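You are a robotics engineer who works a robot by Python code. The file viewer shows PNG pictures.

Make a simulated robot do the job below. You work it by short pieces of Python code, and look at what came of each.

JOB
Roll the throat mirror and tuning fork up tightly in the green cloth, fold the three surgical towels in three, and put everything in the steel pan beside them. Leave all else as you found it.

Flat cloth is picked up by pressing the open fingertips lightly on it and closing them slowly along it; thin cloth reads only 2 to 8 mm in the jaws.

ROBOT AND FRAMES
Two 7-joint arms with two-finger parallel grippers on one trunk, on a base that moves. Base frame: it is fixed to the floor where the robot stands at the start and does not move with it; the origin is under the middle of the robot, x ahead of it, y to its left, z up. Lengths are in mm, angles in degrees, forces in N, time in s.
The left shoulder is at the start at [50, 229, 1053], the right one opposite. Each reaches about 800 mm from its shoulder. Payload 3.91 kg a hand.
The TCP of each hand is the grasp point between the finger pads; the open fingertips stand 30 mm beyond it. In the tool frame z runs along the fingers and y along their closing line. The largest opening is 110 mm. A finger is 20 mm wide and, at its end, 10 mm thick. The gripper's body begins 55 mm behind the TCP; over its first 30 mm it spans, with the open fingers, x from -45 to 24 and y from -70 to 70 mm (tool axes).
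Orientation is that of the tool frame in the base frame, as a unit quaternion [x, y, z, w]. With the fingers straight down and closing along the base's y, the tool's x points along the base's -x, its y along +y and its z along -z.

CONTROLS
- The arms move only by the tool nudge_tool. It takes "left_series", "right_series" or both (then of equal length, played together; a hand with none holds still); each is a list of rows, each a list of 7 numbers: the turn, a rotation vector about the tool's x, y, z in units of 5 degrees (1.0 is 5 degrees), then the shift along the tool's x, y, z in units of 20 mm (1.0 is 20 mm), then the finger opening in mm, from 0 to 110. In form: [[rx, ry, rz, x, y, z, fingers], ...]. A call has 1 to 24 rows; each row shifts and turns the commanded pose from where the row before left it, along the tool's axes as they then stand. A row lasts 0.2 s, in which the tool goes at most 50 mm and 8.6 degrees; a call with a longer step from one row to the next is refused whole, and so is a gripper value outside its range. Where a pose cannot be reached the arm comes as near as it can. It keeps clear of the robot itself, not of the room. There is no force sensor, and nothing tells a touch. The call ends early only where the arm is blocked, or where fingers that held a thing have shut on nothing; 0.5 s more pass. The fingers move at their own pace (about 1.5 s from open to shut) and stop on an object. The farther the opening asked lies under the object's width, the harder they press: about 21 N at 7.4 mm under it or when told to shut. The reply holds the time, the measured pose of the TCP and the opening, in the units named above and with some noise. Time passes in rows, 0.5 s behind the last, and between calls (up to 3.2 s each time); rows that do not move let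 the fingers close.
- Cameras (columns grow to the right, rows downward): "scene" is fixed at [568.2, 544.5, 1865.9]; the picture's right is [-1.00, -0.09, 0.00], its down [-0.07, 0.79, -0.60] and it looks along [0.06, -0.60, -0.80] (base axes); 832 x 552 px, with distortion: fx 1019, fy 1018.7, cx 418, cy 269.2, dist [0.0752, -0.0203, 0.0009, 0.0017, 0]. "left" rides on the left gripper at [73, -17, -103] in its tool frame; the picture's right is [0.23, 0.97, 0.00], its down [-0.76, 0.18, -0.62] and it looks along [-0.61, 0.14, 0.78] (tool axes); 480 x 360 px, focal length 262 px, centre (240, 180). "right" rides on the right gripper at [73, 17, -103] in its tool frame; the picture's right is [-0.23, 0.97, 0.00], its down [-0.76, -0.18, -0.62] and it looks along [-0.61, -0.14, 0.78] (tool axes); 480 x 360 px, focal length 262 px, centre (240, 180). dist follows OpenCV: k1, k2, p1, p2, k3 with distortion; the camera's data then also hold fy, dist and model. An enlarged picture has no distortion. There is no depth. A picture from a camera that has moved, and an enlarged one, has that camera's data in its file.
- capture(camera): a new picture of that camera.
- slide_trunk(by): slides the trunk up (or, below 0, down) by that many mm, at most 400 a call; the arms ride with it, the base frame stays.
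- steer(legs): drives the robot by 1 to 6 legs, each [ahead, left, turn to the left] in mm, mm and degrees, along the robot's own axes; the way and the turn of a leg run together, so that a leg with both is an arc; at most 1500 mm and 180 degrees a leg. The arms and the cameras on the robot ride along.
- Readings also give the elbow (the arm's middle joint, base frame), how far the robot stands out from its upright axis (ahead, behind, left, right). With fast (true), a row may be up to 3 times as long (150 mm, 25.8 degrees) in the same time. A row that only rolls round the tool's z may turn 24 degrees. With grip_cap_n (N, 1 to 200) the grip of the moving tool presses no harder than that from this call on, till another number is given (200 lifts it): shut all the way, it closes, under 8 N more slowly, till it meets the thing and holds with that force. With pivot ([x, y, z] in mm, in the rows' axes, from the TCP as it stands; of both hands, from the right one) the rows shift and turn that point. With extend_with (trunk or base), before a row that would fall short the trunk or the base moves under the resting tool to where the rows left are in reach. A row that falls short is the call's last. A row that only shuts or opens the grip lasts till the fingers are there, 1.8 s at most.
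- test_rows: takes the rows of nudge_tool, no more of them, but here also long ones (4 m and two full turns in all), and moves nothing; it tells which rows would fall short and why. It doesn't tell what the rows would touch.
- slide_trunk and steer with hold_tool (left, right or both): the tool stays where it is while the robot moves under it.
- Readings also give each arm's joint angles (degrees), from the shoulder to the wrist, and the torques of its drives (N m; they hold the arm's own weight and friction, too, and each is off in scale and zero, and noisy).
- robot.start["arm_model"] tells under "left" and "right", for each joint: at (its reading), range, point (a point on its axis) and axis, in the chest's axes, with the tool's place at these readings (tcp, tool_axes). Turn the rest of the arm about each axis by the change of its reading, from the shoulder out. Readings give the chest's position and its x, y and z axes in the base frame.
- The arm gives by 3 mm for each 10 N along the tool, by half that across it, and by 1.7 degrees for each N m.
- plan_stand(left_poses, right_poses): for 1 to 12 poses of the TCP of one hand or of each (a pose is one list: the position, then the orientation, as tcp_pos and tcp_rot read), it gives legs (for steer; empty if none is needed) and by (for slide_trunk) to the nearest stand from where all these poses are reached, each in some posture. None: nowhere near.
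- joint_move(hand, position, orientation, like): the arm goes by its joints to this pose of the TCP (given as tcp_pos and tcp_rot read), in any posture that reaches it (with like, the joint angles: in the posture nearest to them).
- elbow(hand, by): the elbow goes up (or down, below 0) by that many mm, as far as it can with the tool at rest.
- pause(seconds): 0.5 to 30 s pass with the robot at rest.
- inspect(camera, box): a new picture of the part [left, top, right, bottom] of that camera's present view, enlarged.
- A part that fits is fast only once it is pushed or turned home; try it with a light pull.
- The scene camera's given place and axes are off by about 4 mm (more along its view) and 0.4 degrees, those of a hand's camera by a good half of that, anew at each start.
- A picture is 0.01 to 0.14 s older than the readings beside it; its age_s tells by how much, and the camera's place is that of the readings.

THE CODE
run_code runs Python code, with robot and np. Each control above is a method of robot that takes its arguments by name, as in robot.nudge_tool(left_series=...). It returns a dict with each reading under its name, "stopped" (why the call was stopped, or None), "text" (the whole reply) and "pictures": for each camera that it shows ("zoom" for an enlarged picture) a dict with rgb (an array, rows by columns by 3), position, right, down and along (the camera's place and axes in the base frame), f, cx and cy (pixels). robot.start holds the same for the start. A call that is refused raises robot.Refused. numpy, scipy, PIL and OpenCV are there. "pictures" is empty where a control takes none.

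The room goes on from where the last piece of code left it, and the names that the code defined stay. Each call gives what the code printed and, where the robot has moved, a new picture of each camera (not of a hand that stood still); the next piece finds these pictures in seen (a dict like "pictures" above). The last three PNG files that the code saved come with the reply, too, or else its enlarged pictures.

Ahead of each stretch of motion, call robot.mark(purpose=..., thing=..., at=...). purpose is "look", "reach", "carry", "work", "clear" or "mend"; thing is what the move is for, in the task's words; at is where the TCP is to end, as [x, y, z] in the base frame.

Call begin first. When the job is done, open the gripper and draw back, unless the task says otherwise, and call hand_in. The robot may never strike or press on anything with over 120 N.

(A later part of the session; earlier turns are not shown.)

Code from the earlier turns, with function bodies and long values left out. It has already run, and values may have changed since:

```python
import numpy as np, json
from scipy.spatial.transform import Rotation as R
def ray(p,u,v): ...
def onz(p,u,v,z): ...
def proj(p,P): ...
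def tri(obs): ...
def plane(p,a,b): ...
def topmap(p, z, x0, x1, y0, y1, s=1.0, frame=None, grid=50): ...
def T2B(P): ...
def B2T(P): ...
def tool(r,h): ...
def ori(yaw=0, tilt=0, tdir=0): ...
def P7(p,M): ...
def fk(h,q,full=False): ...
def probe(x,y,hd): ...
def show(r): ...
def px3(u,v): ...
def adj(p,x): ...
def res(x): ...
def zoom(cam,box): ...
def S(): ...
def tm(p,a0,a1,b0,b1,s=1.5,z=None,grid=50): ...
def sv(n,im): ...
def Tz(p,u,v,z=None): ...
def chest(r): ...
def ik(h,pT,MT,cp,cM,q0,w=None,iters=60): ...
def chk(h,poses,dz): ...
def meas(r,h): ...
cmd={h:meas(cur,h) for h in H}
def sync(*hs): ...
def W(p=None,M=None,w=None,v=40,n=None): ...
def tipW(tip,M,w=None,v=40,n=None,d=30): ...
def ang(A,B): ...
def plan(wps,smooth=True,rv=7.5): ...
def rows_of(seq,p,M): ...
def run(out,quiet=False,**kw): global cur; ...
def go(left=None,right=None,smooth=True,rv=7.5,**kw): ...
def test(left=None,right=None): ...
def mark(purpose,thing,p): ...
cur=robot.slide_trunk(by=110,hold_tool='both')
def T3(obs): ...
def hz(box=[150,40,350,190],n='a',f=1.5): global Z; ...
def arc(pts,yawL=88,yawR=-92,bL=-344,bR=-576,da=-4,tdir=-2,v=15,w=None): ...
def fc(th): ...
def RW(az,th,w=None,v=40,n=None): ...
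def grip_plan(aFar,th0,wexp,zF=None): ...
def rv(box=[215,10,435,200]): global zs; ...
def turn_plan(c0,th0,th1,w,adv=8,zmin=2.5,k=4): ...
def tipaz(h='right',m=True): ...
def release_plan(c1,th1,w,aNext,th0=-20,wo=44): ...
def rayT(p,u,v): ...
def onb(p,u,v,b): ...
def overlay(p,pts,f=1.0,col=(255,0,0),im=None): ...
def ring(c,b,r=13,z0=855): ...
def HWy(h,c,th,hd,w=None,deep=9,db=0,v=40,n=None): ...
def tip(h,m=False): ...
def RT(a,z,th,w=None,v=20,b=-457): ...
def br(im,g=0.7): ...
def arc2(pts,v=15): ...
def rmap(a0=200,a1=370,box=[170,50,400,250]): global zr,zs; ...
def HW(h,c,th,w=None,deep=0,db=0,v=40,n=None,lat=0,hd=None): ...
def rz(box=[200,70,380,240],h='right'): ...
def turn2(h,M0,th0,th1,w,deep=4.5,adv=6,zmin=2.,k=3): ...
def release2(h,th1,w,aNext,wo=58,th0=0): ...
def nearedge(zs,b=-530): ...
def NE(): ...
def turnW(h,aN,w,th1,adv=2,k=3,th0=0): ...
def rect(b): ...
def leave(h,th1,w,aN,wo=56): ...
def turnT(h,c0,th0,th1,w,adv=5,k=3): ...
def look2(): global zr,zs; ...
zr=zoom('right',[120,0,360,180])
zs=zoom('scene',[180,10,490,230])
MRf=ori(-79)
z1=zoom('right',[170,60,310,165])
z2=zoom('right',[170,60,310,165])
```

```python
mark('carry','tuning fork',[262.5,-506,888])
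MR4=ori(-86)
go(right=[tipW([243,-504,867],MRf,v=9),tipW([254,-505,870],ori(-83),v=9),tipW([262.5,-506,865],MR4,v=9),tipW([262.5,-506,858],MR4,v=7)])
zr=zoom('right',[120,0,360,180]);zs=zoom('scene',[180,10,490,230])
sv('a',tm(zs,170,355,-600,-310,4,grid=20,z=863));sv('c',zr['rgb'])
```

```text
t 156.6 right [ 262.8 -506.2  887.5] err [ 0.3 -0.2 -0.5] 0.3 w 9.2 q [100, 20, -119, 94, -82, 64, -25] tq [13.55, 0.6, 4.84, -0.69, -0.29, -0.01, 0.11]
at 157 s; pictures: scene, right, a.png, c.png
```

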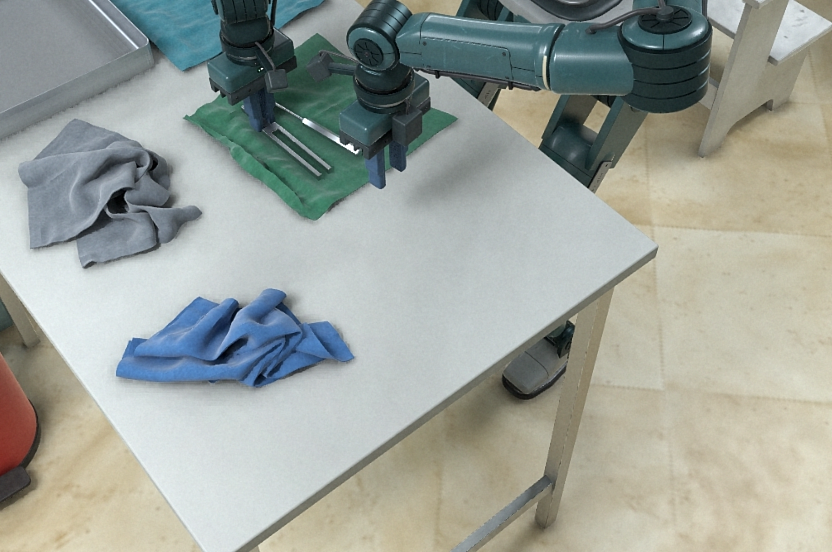

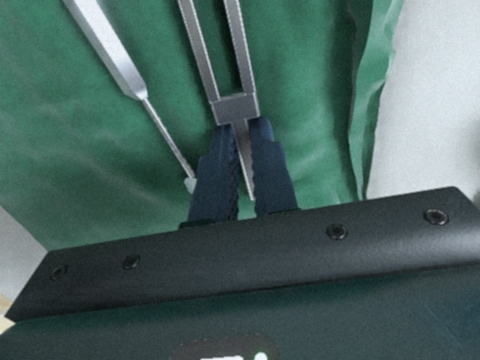

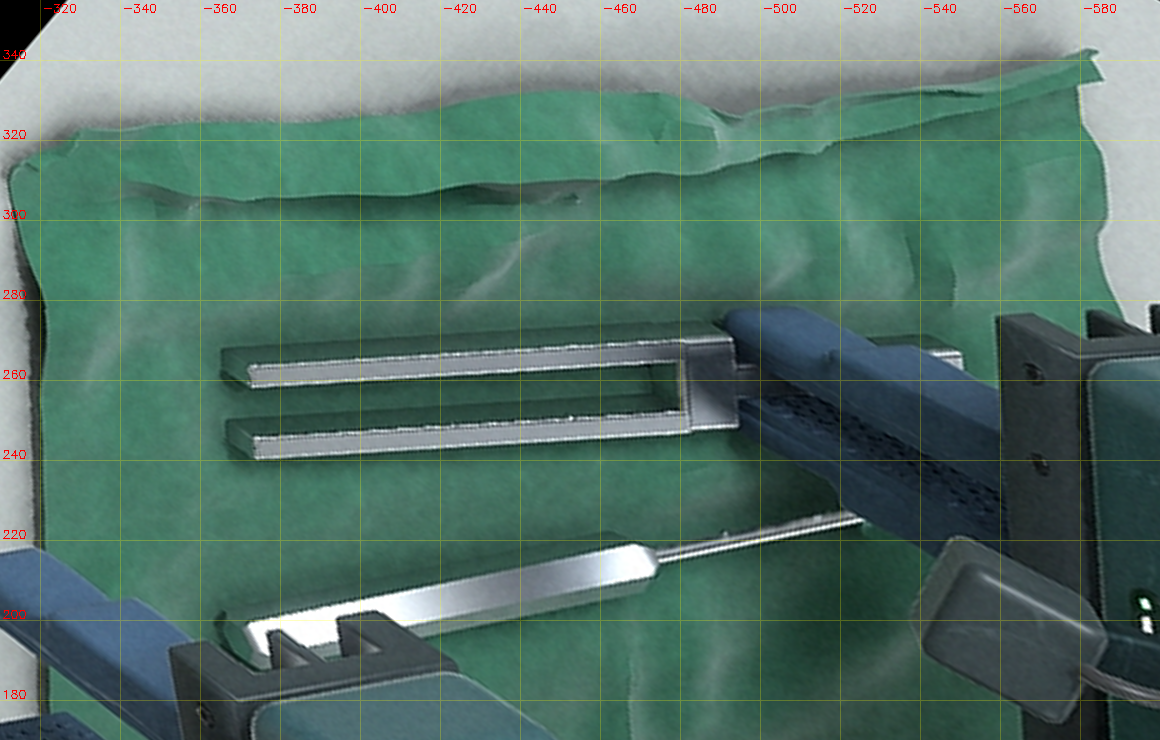

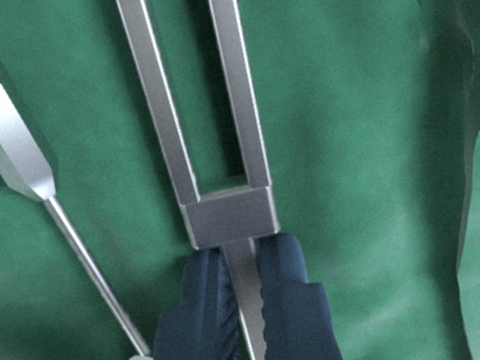

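```python
mark('clear','tuning fork',[300,-660,960])
go(right=[W(w=20,n=2),tipW([262.5,-507,882],MR4,v=20)],quiet=True)
mark('reach','throat mirror',[208,-441,920])
ML11=ori(101)
go(left=[tipW([222,-330,925],ML11,v=45),tipW([208,-441,890],ML11,26,v=40)],
   right=[tipW([280,-590,925],MR4,v=45),tipW([295,-665,935],MR4,28,v=40)])
zl=zoom('left',[110,0,350,180]);zs=zoom('scene',[180,10,490,230])
sv('a',tm(zl,170,290,-530,-410,7,grid=10,z=862));sv('c',zl['rgb']);sv('b',tm(zl,180,240,-470,-410,10,grid=5,z=891))
print(tip('left',True))
```

```text
t 159.9 left [ 208.1 -441.   919.8] err [ 0.1 -0.  -0.2] 0.1 w 25.2 q [96, 12, -106, 98, -86, 74, 6] tq [13.54, -0.49, 6.74, -0.29, -0.12, -0.24, 0.08]
t 159.9 right [ 294.4 -665.4  965.3] err [-0.6 -0.4  0.3] 0.5 w 28.2 q [110, 43, -119, 95, -77, 74, -48] tq [12.17, -2.03, 4.77, -1.4, -0.29, 0.01, 0.11]
[ 208.1015257  -441.02249943  889.8       ]
at 160 s; pictures: scene, right, left, a.png, c.png, b.png
```

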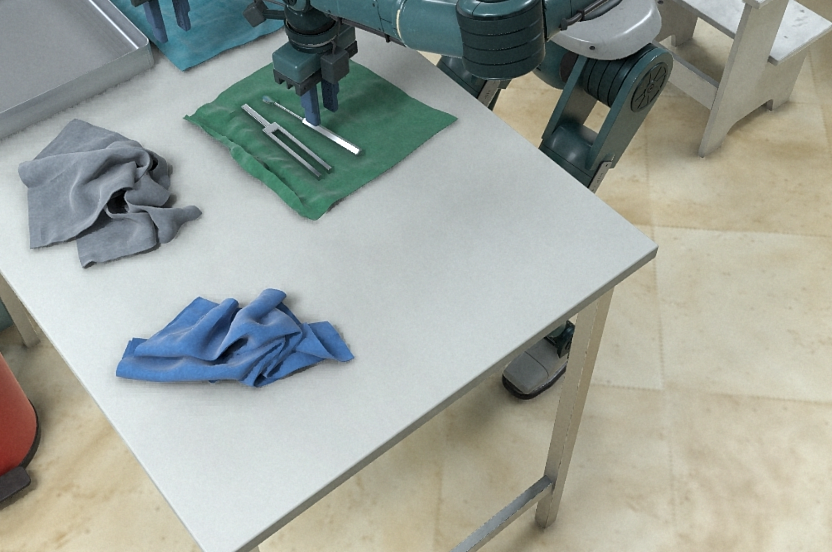

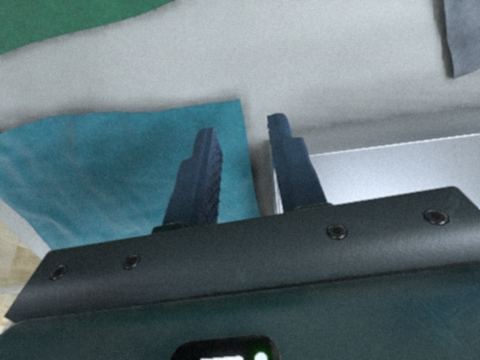

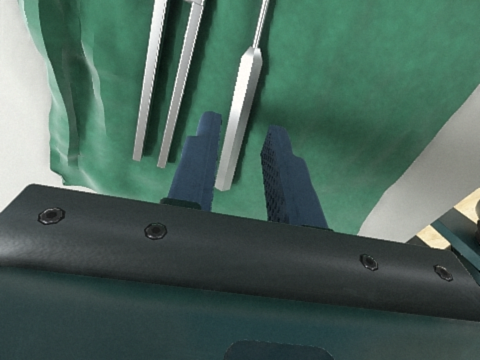

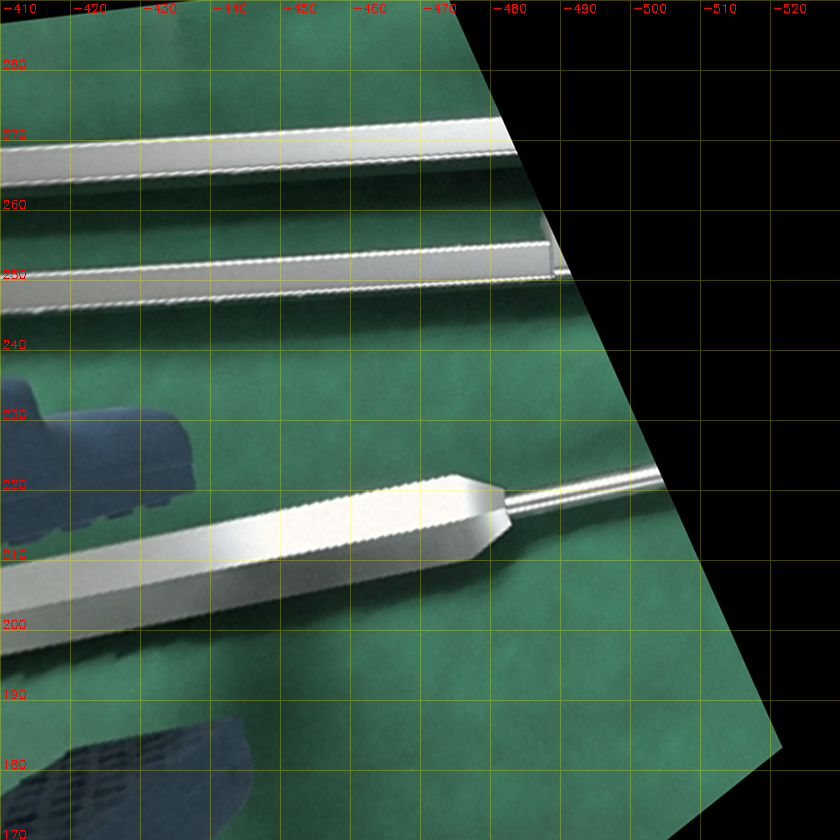

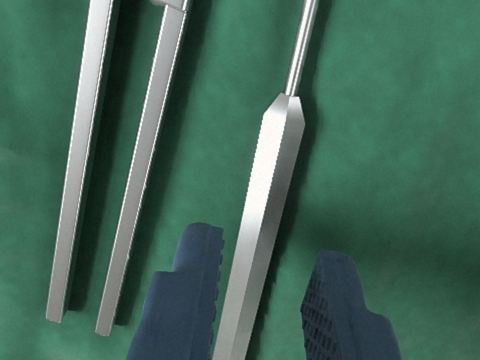

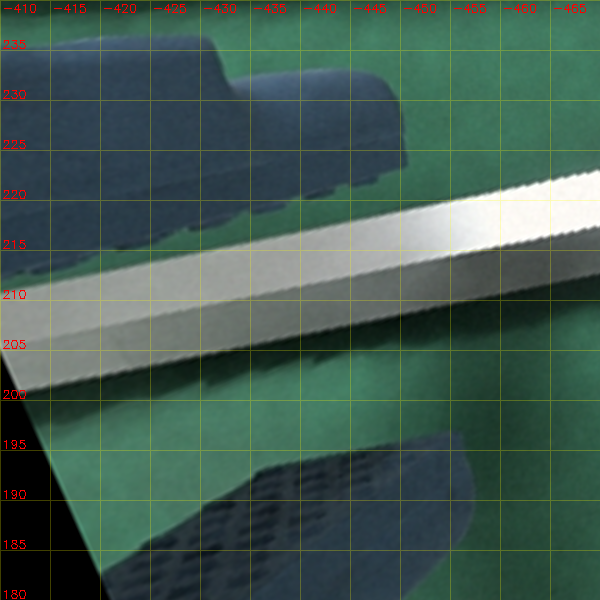

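```python
ML11=ori(101.5)
mark('reach','throat mirror',[210,-445,886])
go(left=[tipW([210,-444.5,868],ML11,22,v=14),tipW([210,-445,856.3],ML11,v=8),W(w=0,n=1),W(n=2)],grip_cap_n=12)
mark('carry','throat mirror',[259.6,-448,896])
ML4=ori(93.6)
go(left=[tipW([212,-445,872],ML11,v=10),tipW([238,-446,884],ori(97),v=14),tipW([259.4,-447.5,878],ML4,v=12)])
zl=zoom('left',[110,0,350,180]);zs=zoom('scene',[200,60,400,200])
sv('a',zl['rgb']);sv('b',zs['rgb'])
```

```text
t 162.2 left [ 210.6 -444.8  886.1] err [ 0.6  0.2 -0.2] 0.2 w 13.0 q [92, 11, -108, 96, -90, 72, 6] tq [14.09, -0.73, 6.12, -0.43, -0.05, -0.14, 0.11]
t 164.0 left [ 260.6 -447.2  907.5] err [ 1.2  0.3 -0.5] 0.3 w 13.0 q [93, 9, -106, 84, -86, 75, -12] tq [15.11, -0.72, 6.38, -0.32, -0.1, -0.23, 0.14]
at 164 s; pictures: scene, left, a.png, b.png
```

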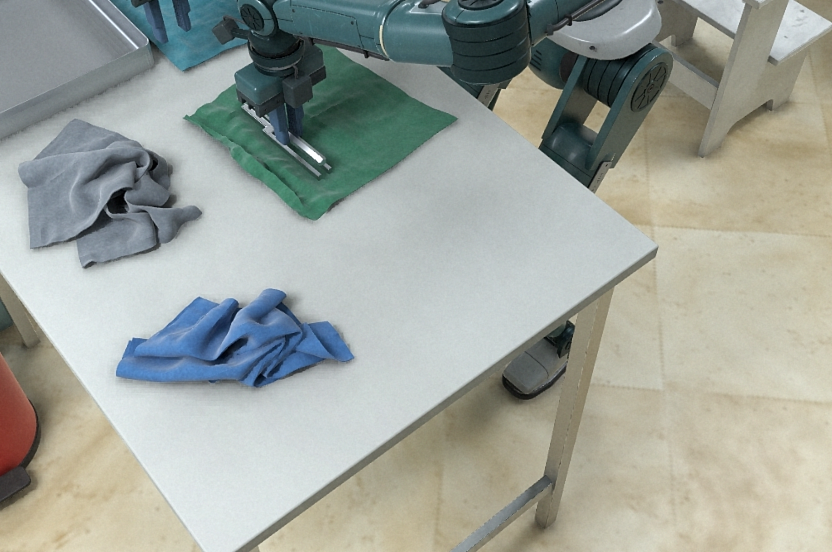

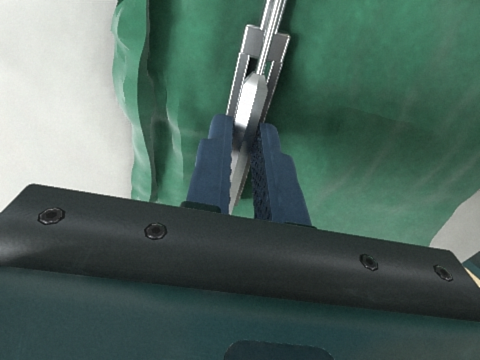

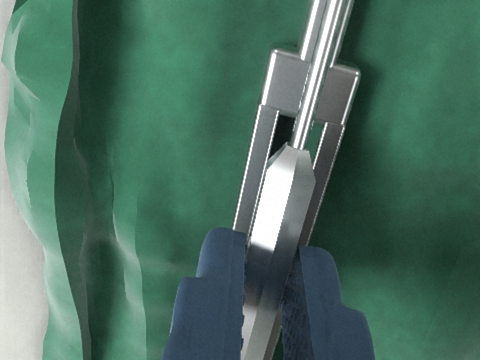

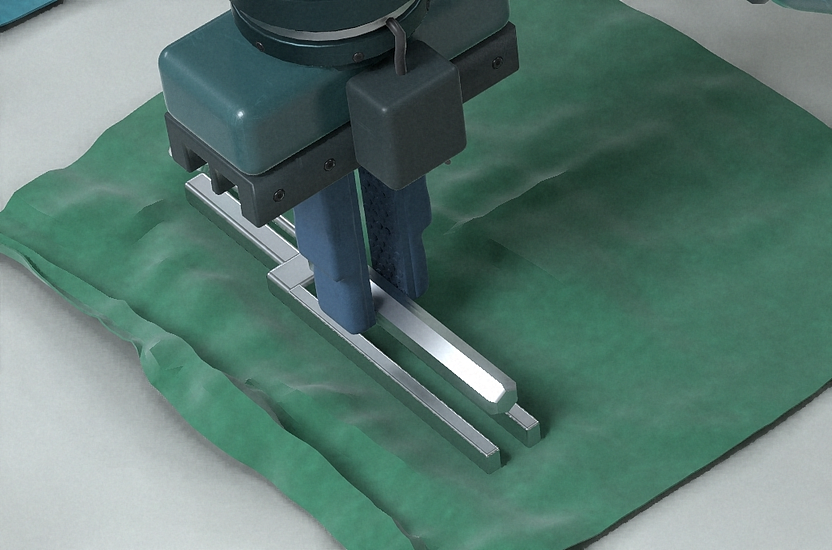

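```python
go(left=[tipW([259.0,-448,867],ML4,v=6)])
zl=zoom('left',[110,0,350,180]);zs=zoom('scene',[220,80,360,190])
sv('a',zl['rgb']);sv('b',zs['rgb'])
```

```text
t 164.8 left [ 259.5 -448.2  896.7] err [ 0.5 -0.2 -0.3] 0.4 w 13.0 q [92, 9, -106, 84, -87, 74, -11] tq [14.61, -0.92, 6.2, -0.48, -0.11, -0.24, 0.19]
at 165 s; pictures: scene, left, a.png, b.png
```

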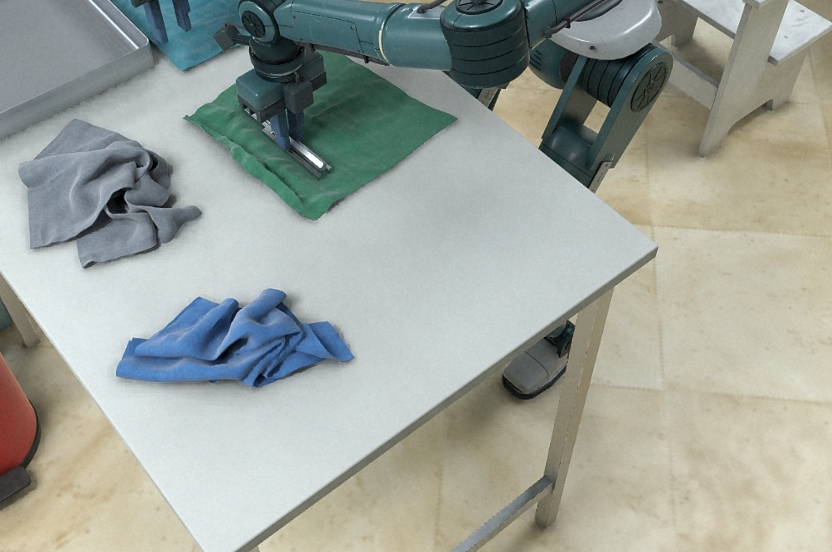

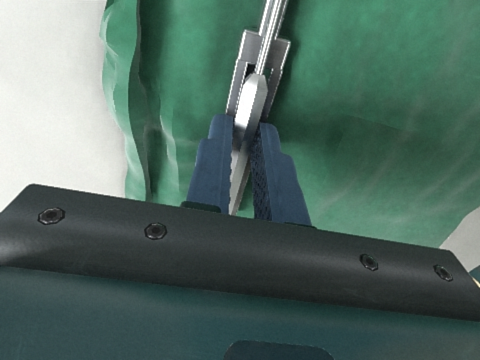

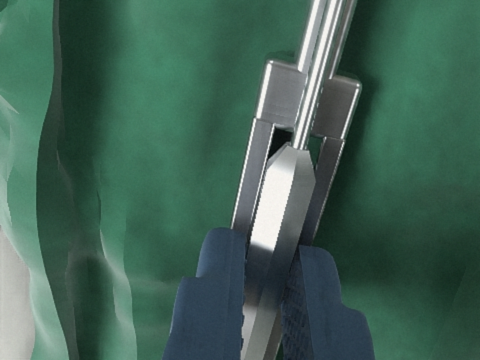

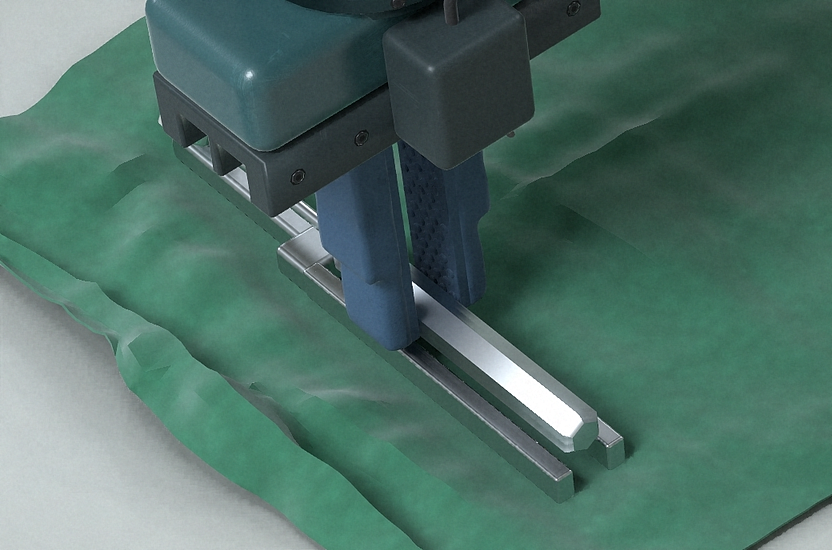

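```python
go(left=[tipW([259.0,-448,865],ML4,v=4),W(w=19,n=2)],quiet=True)
mark('reach','green cloth',[322,-350,910])
go(left=[tipW([259,-447,892],ML4,v=16),tipW([300,-375,905],ML4,22,v=40),tipW([322,-350,880],ML4,v=25)],
   right=[tipW([300,-660,933],MR4,v=40),tipW([328,-600,910],MR4,22,v=40),tipW([335,-569,882],MR4,v=25)],grip_cap_n=200)
zl=zoom('left',[90,0,390,200]);zr=zoom('right',[80,0,380,200]);zs=zoom('scene',[170,50,430,250])
sv('a',np.hstack([tm(zl,230,360,-440,-310,4,grid=10,z=858),tm(zr,230,360,-610,-480,4,grid=10,z=860)]));sv('b',zs['rgb'])
```

```text
t 167.7 left [ 322.1 -349.7  909.6] err [ 0.1  0.3 -0.4] 0.1 w 22.0 q [93, 20, -106, 80, -84, 75, -28] tq [16.19, -0.44, 6.04, -0.63, -0.14, -0.15, 0.17]
t 167.7 right [ 334.3 -569.4  911.6] err [-0.7 -0.4 -0.4] 0.4 w 22.2 q [100, 25, -116, 80, -77, 70, -43] tq [14.78, 0.03, 4.54, -1.08, -0.23, -0.01, 0.11]
at 168 s; pictures: scene, right, left, a.png, b.png
```

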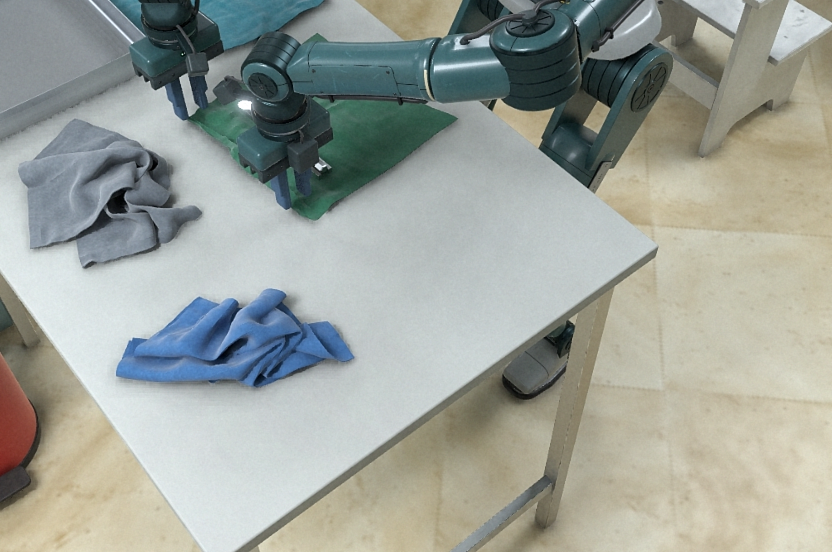

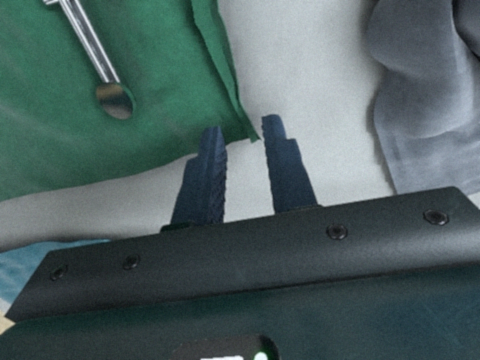

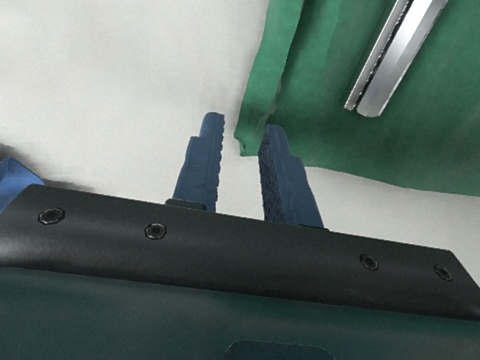

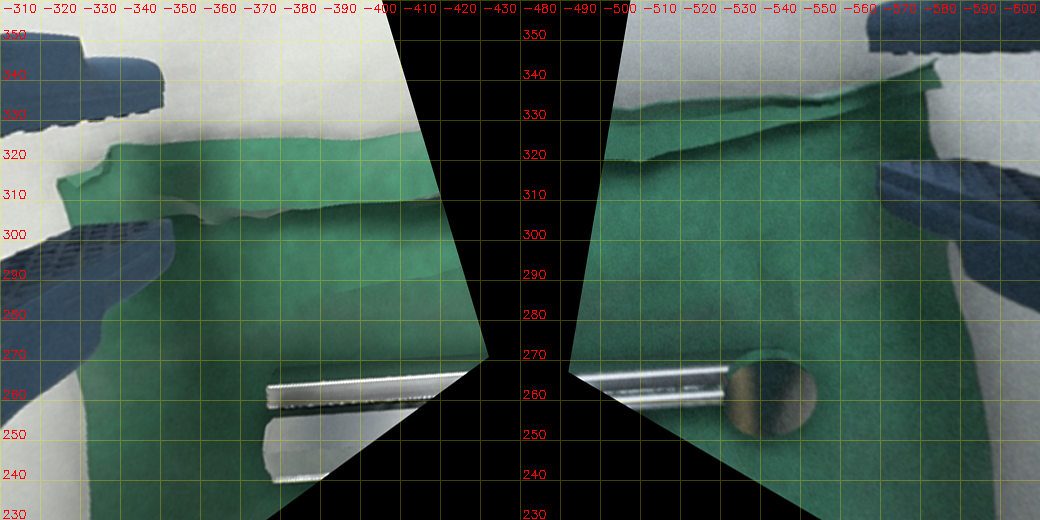

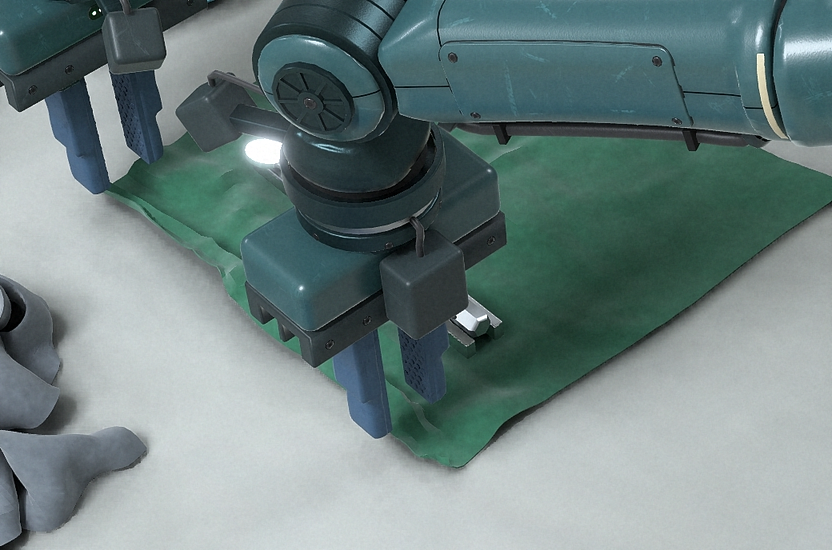

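```python
go(left=[tipW([321,-352,853.5],ML4,v=13)],right=[tipW([333,-567,856],MR4,v=13)],quiet=True)
go(left=[tipW([317.5,-352.2,853.5],ML4,14,n=2),tipW([313,-352.5,853.5],ML4,0,n=2),W(n=1)],
   right=[tipW([329.5,-567.2,856],MR4,14,n=2),tipW([325,-567.5,856],MR4,0,n=2),W(n=1)])
def flap(pts,v=12):
    L=[];Rr=[]
    for d,z,t in pts:
        L.append(tipW([265.5+d,-355.5+d*.065,852+z],ori(93.6,t,3.6),None,v));Rr.append(tipW([277.5+d,-570.5+d*.065,854.7+z],ori(-86,t,4),None,v))
    return L,Rr
mark('work','green cloth',[255,-356,923])
L,Rr=flap([(39,24,0),(16,41,4),(-6,42,10)])
go(left=L,right=Rr)
hz([60,0,420,260],f=1.5);rv([170,50,430,250])
```

```text
t 169.8 left [ 313.6 -352.6  884.6] err [ 0.6 -0.1  1.1] 0.3 w 1.6 q [91, 20, -108, 81, -87, 73, -26] tq [14.54, -0.32, 5.04, -0.22, 0.02, -0.04, 0.16]
t 169.8 right [ 324.9 -567.5  886.3] err [-0.1  0.   0.3] 0.5 w 2.5 q [98, 24, -119, 82, -78, 66, -41] tq [13.44, 0.44, 3.8, -0.77, -0.22, 0.14, 0.12]
t 172.1 left [ 254.7 -355.5  923.4] err [ 0.4  0.7 -0.1] 0.2 w 1.6 q [98, 26, -109, 105, -98, 72, -6] tq [13.79, -0.67, 6.26, -0.92, -0.1, -0.12, 0.08]
t 172.1 right [ 266.3 -571.1  926. ] err [-0.   0.2 -0.2] 0.4 w 2.5 q [108, 34, -121, 108, -92, 61, -22] tq [12.44, 0.05, 4.54, -0.85, -0.45, -0.06, 0.1]
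at 172 s; pictures: scene, right, left, a.png, b.png
```

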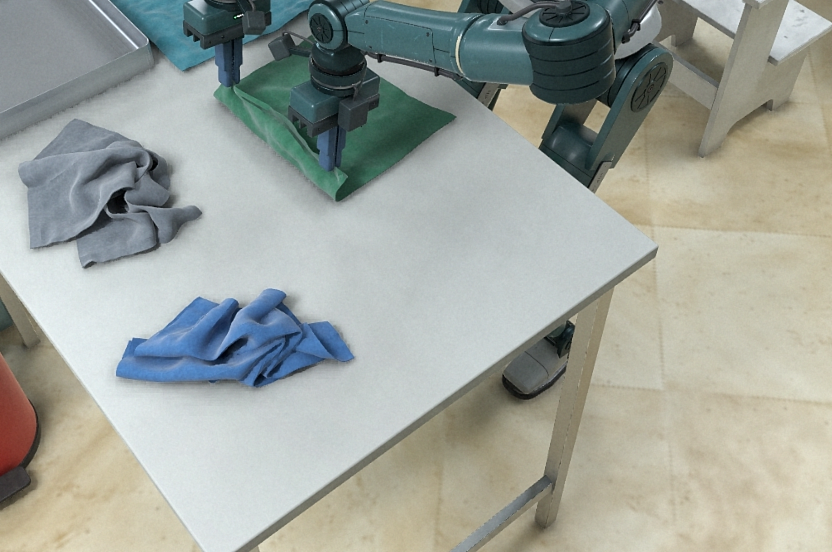

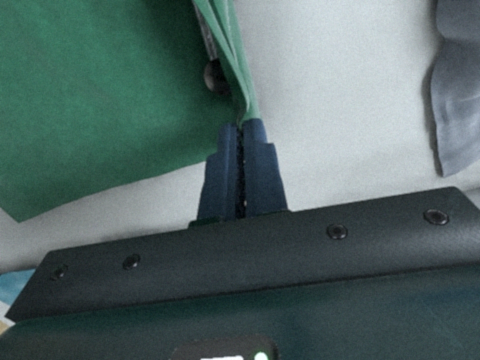

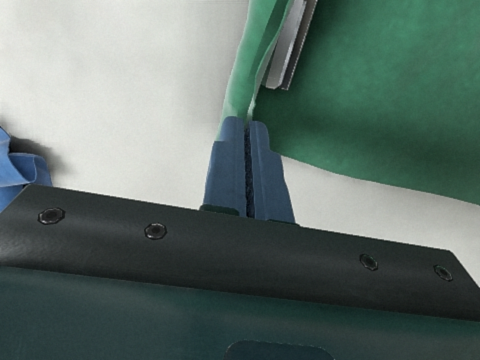

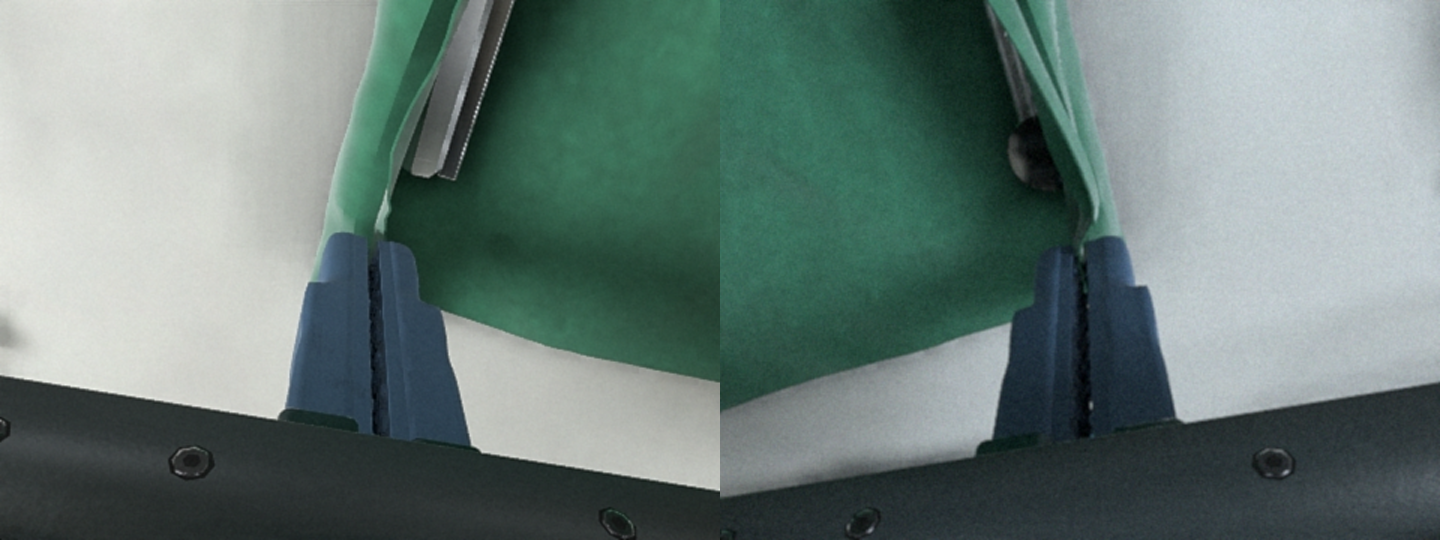

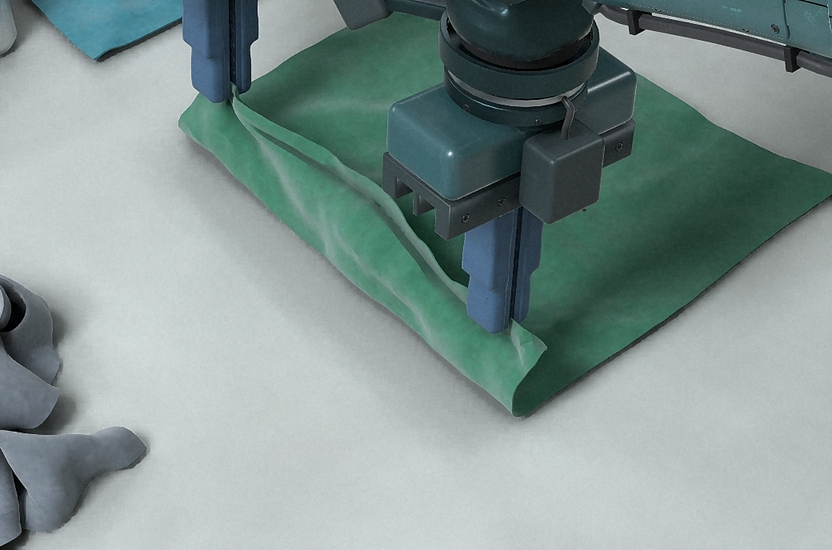

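```python
mark('work','green cloth',[215,-358,888])
L,Rr=flap([(-25,33,18),(-37,19,24),(-41,9,25)],v=11)
go(left=L,right=Rr)
hz([60,0,420,260],f=1.5);rv([170,50,430,250])
```

```text
t 174.0 left [ 212.8 -358.5  888.3] err [1.  0.5 0.1] 0.2 w 1.6 q [96, 25, -117, 120, -124, 72, 19] tq [12.33, -0.73, 5.7, 0.01, -0.34, -0.05, 0.08]
t 174.0 right [ 223.7 -573.7  890.4] err [-0.1  0.3 -0.5] 0.2 w 2.3 q [103, 38, -126, 125, -127, 61, 5] tq [10.44, -0.74, 3.99, 0.3, -0.64, 0.26, 0.12]
at 175 s; pictures: scene, right, left, a.png, b.png
```

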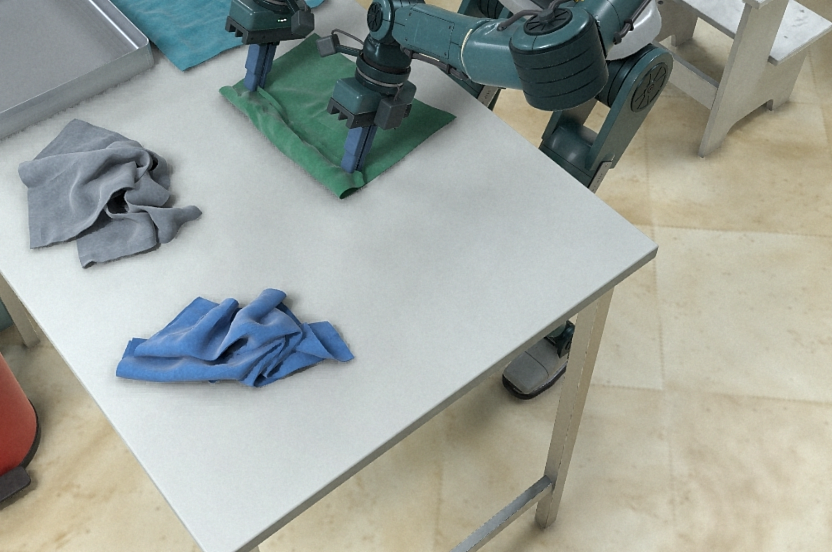

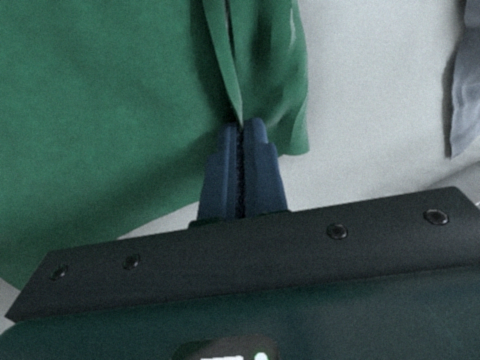

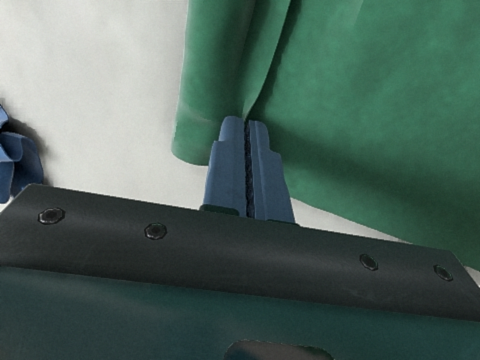

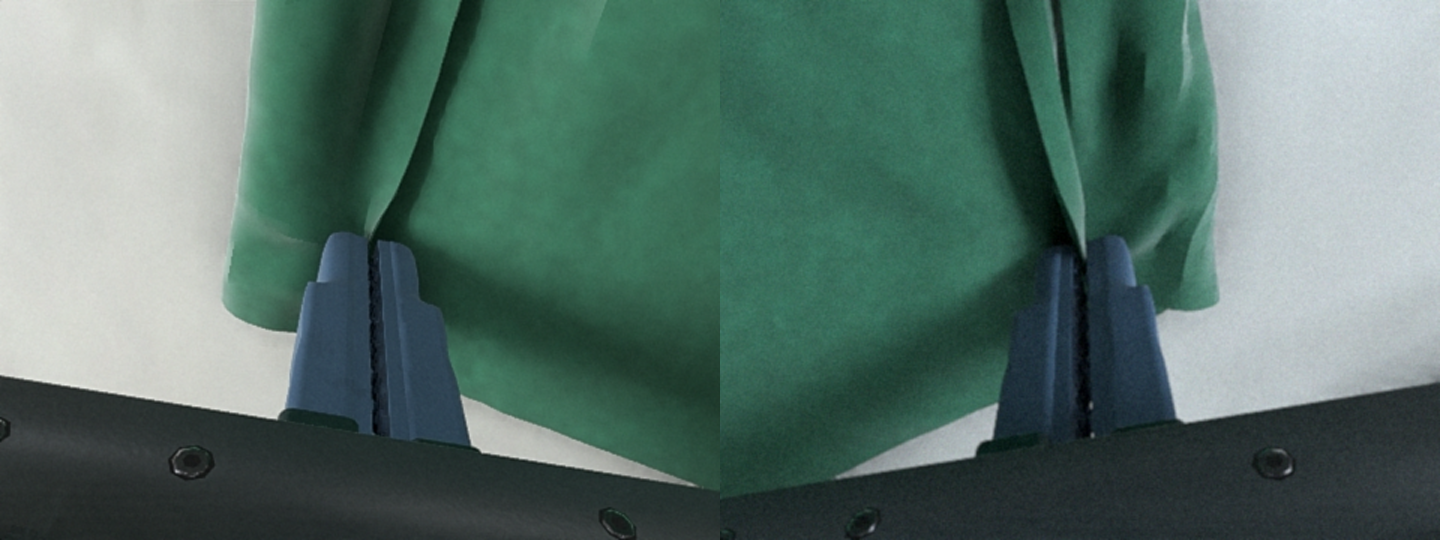

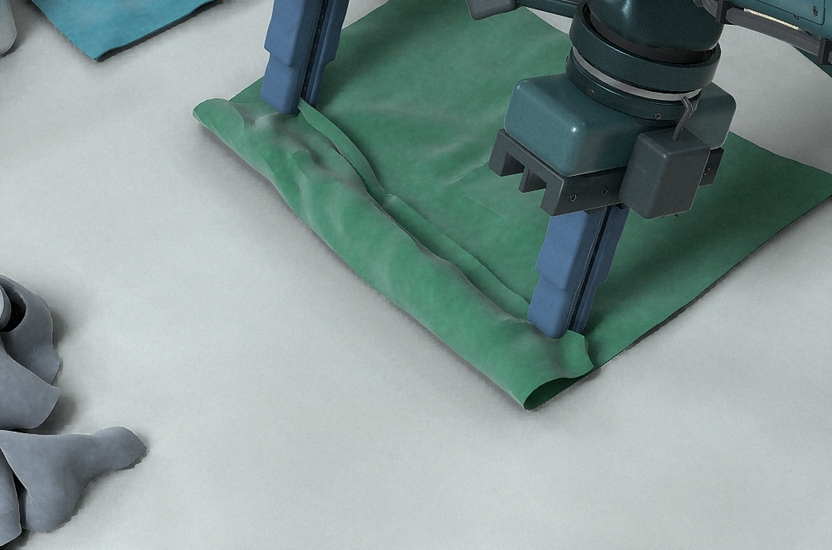

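```python
zl=robot.capture(camera='left')['pictures']['left'];zr=robot.capture(camera='right')['pictures']['right']
zs2=zoom('scene',[200,20,480,215])
sv('a',tm(zs2,30,310,-620,-300,3.2,grid=20,z=860))
sv('b',np.hstack([tm(zl,190,300,-450,-310,4,grid=10,z=862),tm(zr,190,300,-610,-480,4,grid=10,z=864)]))
```

```text
at 175 s; pictures: a.png, b.png
```

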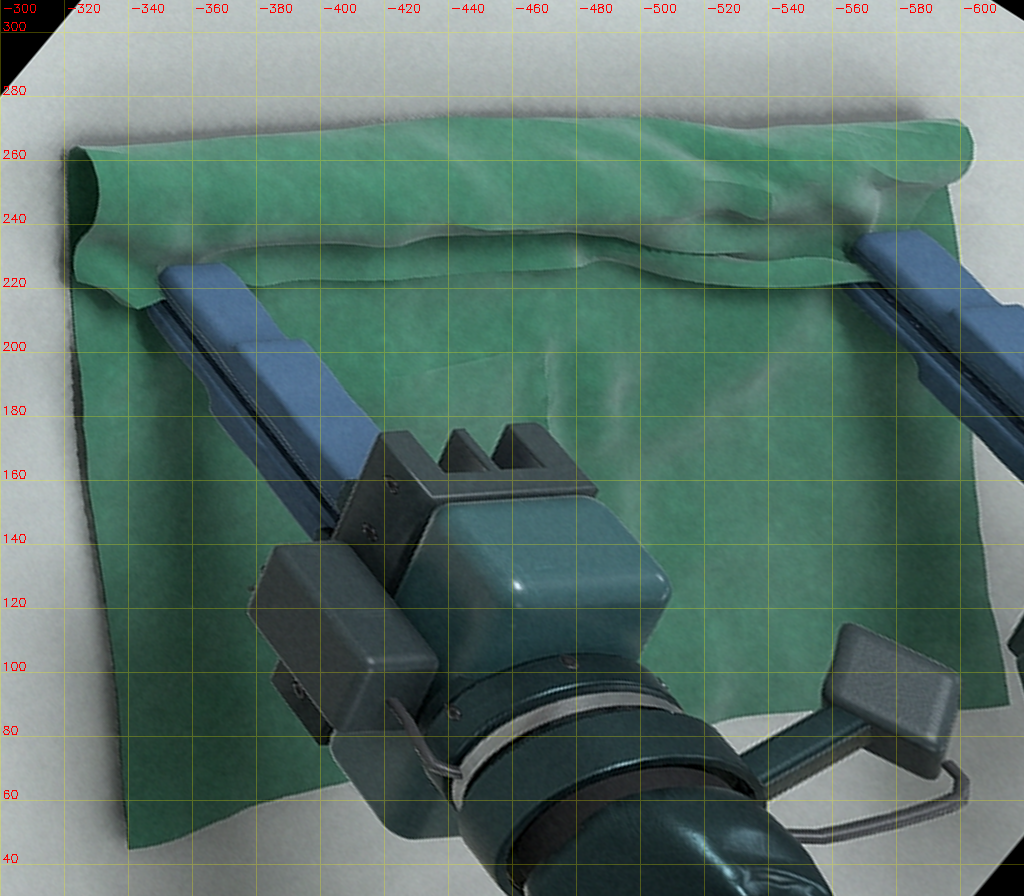

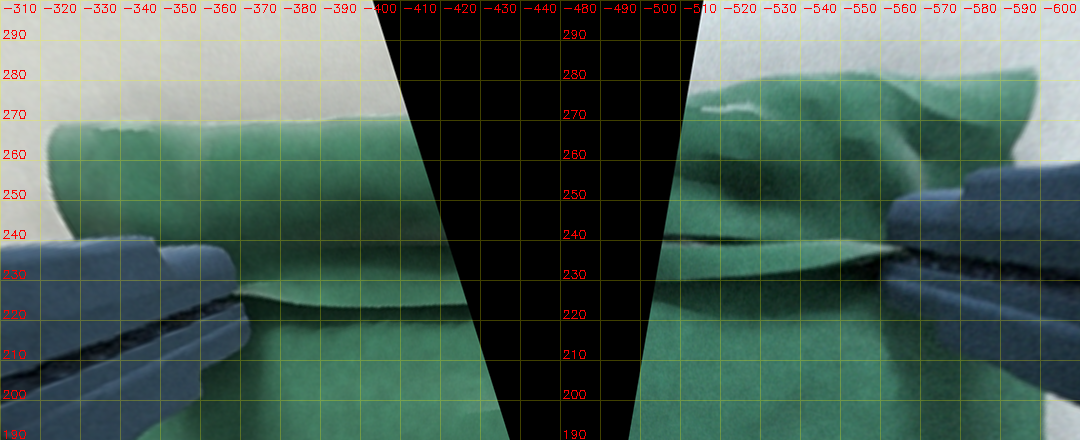

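```python
def OL(hd=4,lean=20,th=0):
    return R.from_euler('z',hd,degrees=True).as_matrix()@R.from_rotvec([0,-np.radians(th),0]).as_matrix()@ori(90,lean,-90)
def OR(hd=4,lean=20,th=0):
    return R.from_euler('z',hd,degrees=True).as_matrix()@R.from_rotvec([0,-np.radians(th),0]).as_matrix()@ori(-90,lean,90)
print(OL(0,0,20)[:,2],OL(0,20,0)[:,2])
test([tipW([200,-360,900],ML4),tipW([66,-395,880],OL(7)),tipW([66,-395,853],OL(7)),tipW([25,-398,950],OL(4,20,-10)),tipW([200,-388,1020],OL(4,20,0)),tipW([370,-376,870],OL(4,20,0))],
     [tipW([210,-575,900],MR4),tipW([84,-530,880],OR(7)),tipW([84,-530,856],OR(7)),tipW([42,-533,950],OR(4,20,-10)),tipW([210,-523,1010],OR(4,20,0)),tipW([370,-511,870],OR(4,20,0))])
print(cur['text'])
```

```text
[ 0.34202014  0.         -0.93969262] [ 2.09426937e-17 -3.42020143e-01 -9.39692621e-01]
every row is in reach
t: 174.0
left_tcp_pos: [738.0, -401.0, 888.3]
left_tcp_rot: [0.914, -0.344, 0.076, -0.201]
left_width: 1.6
left_joint angles: [96.1, 24.7, -117.0, 120.4, -123.6, 72.5, 19.3]
left_joint torques: [12.33, -0.73, 5.7, 0.01, -0.34, -0.05, 0.08]
left_elbow: [498.9, -259.8, 1183.9]
right_tcp_pos: [897.9, -545.5, 890.4]
right_tcp_rot: [0.342, 0.914, 0.204, 0.077]
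right_width: 2.3
right_joint angles: [102.6, 38.1, -125.5, 124.9, -126.7, 61.2, 5.4]
right_joint torques: [10.44, -0.74, 3.99, 0.3, -0.64, 0.26, 0.12]
right_elbow: [999.8, -819.0, 1207.1]
left joints allow a turn about the tool's z of: [210.0, -200.0]
right joints allow a turn about the tool's z of: [220.0, -190.0]
trunk travel left (down, up): [-383.0, 120.0]
robot x, y, heading: [498.3, -742.5, 44.7]
stands out: [450.0, 300.0, 410.0, 480.0]
chest position: [499.8, -741.5, 1162.6]
chest axes: [[0.7103, 0.7039, 0.0], [-0.7039, 0.7103, 0.0], [0.0, 0.0, 1.0]]
at 175 s; pictures: scene
```

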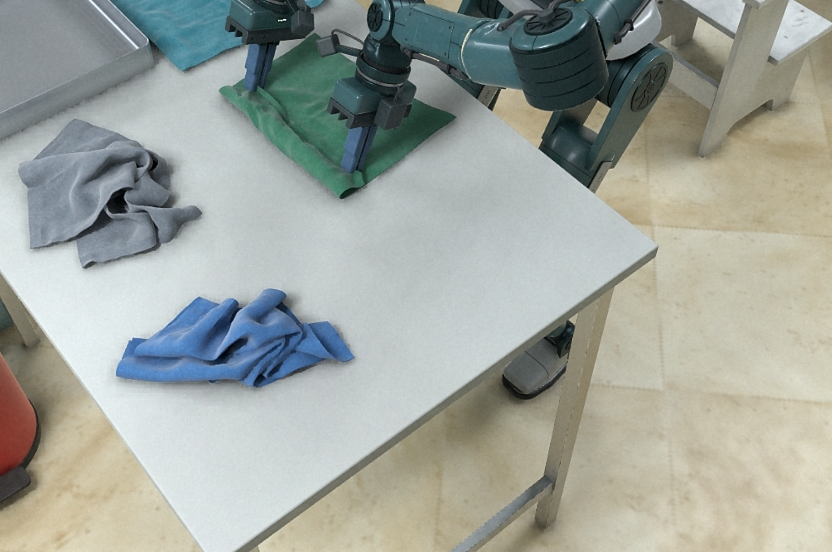

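```python
mark('clear','green cloth',[190,-360,925])
tl,tr=tip('left'),tip('right');Ml,Mr=cmd['left'][1],cmd['right'][1]
go(left=[tipW(tl+[0,0,2],Ml,14,n=2),tipW(tl+[-10,0,22],Ml,v=14)],right=[tipW(tr+[0,0,2],Mr,14,n=2),tipW(tr+[-10,0,22],Mr,v=14)],quiet=True)
mark('reach','green cloth',[70,-385,912])
go(left=[tipW([150,-368,905],OL(5,10,10),26,v=40),tipW([70,-394,884],OL(7),v=35)],
   right=[tipW([165,-562,907],OR(5,10,10),26,v=40),tipW([86,-531,886],OR(7),v=35)])
zl=zoom('left',[90,0,390,200]);zr=zoom('right',[80,0,380,200]);zs=zoom('scene',[190,10,490,225])
sv('a',np.hstack([tm(zl,20,140,-470,-340,4.5,grid=10,z=854),tm(zr,20,140,-590,-460,4.5,grid=10,z=856)]));sv('b',zs['rgb'])
```

```text
t 179.0 left [  69.7 -382.8  911. ] err [ 1.   1.  -1.2] 0.4 w 25.5 q [91, 37, -110, 140, -113, 59, 25] tq [9.43, -0.36, 4.66, 0.9, -0.24, -0.54, 0.09]
t 179.0 right [  87.7 -541.4  913.6] err [ 0.4 -0.2 -0.6] 0.4 w 26.4 q [103, 49, -122, 138, -97, 49, -11] tq [8.96, -0.99, 3.67, 0.81, -0.15, -0.21, 0.03]
at 179 s; pictures: scene, right, left, a.png, b.png
```

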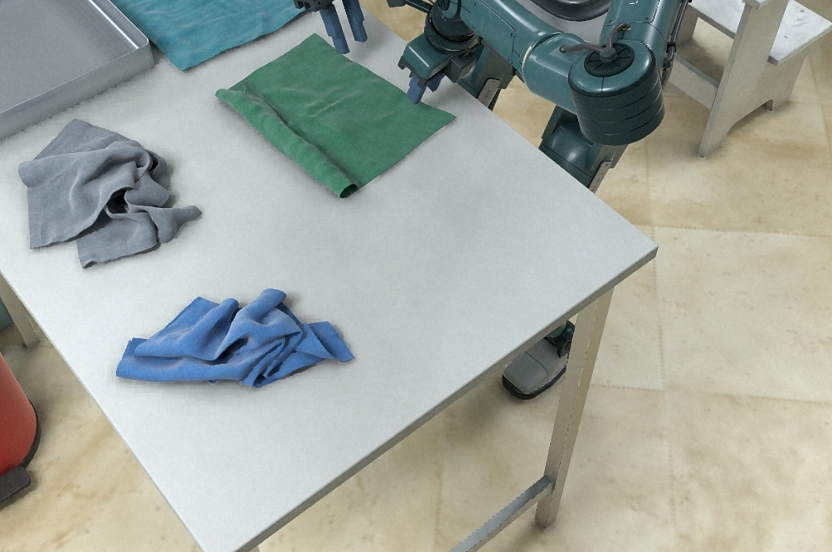

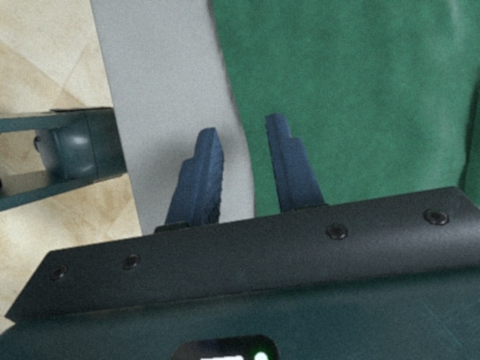

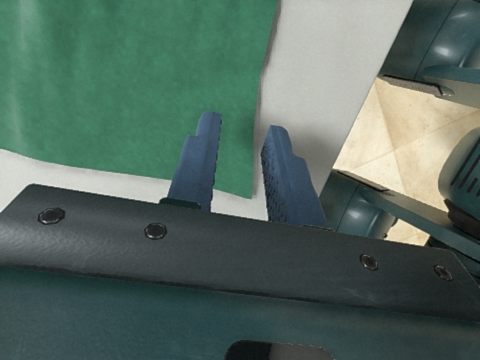

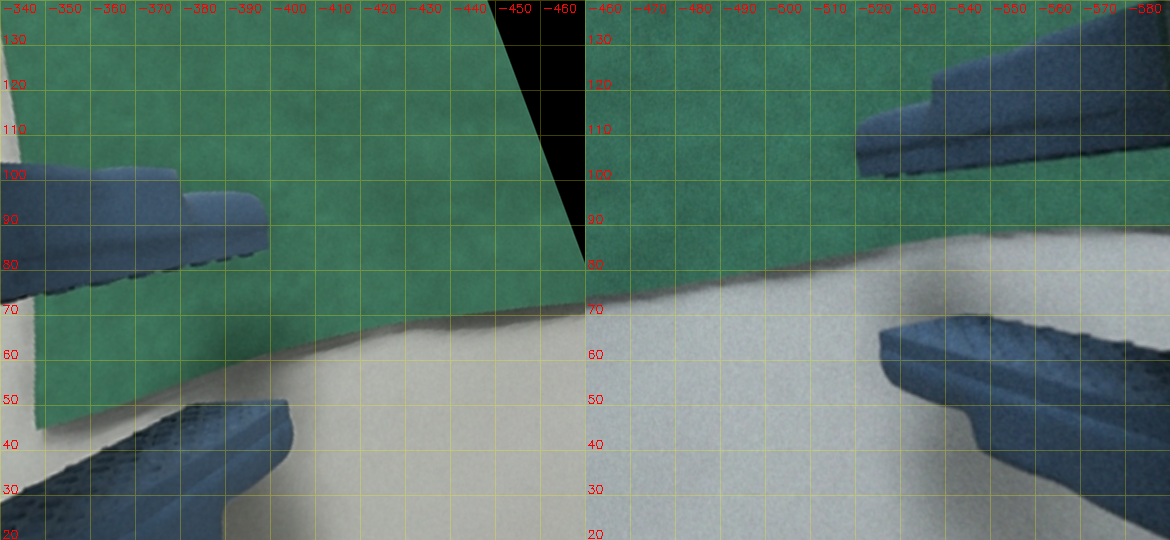

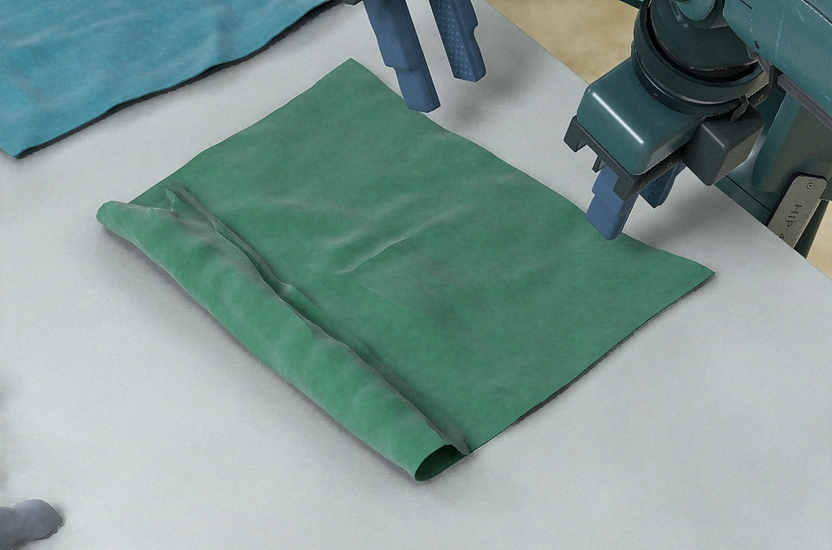

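```python
mark('reach','green cloth',[80,-400,883])
go(left=[tipW([77,-408,866],OL(9),v=16),tipW([78.5,-409,854],OL(9),v=7)],right=[tipW([99,-543,868],OR(9),v=16),tipW([100,-544,856.3],OR(9),v=7)])
hz()
```

```text
t 180.2 left [  78.1 -398.5  882.4] err [1.2 0.4 0.2] 0.2 w 25.4 q [86, 33, -111, 135, -118, 58, 27] tq [9.0, -0.32, 3.86, 1.27, -0.23, -0.27, 0.17]
t 180.2 right [ 102.7 -554.5  884.3] err [ 1.1 -0.4 -0.2] 0.3 w 26.4 q [99, 50, -124, 133, -97, 47, -19] tq [8.69, -1.27, 3.34, 1.44, -0.23, -0.15, 0.11]
at 180 s; pictures: scene, right, left, a.png
```

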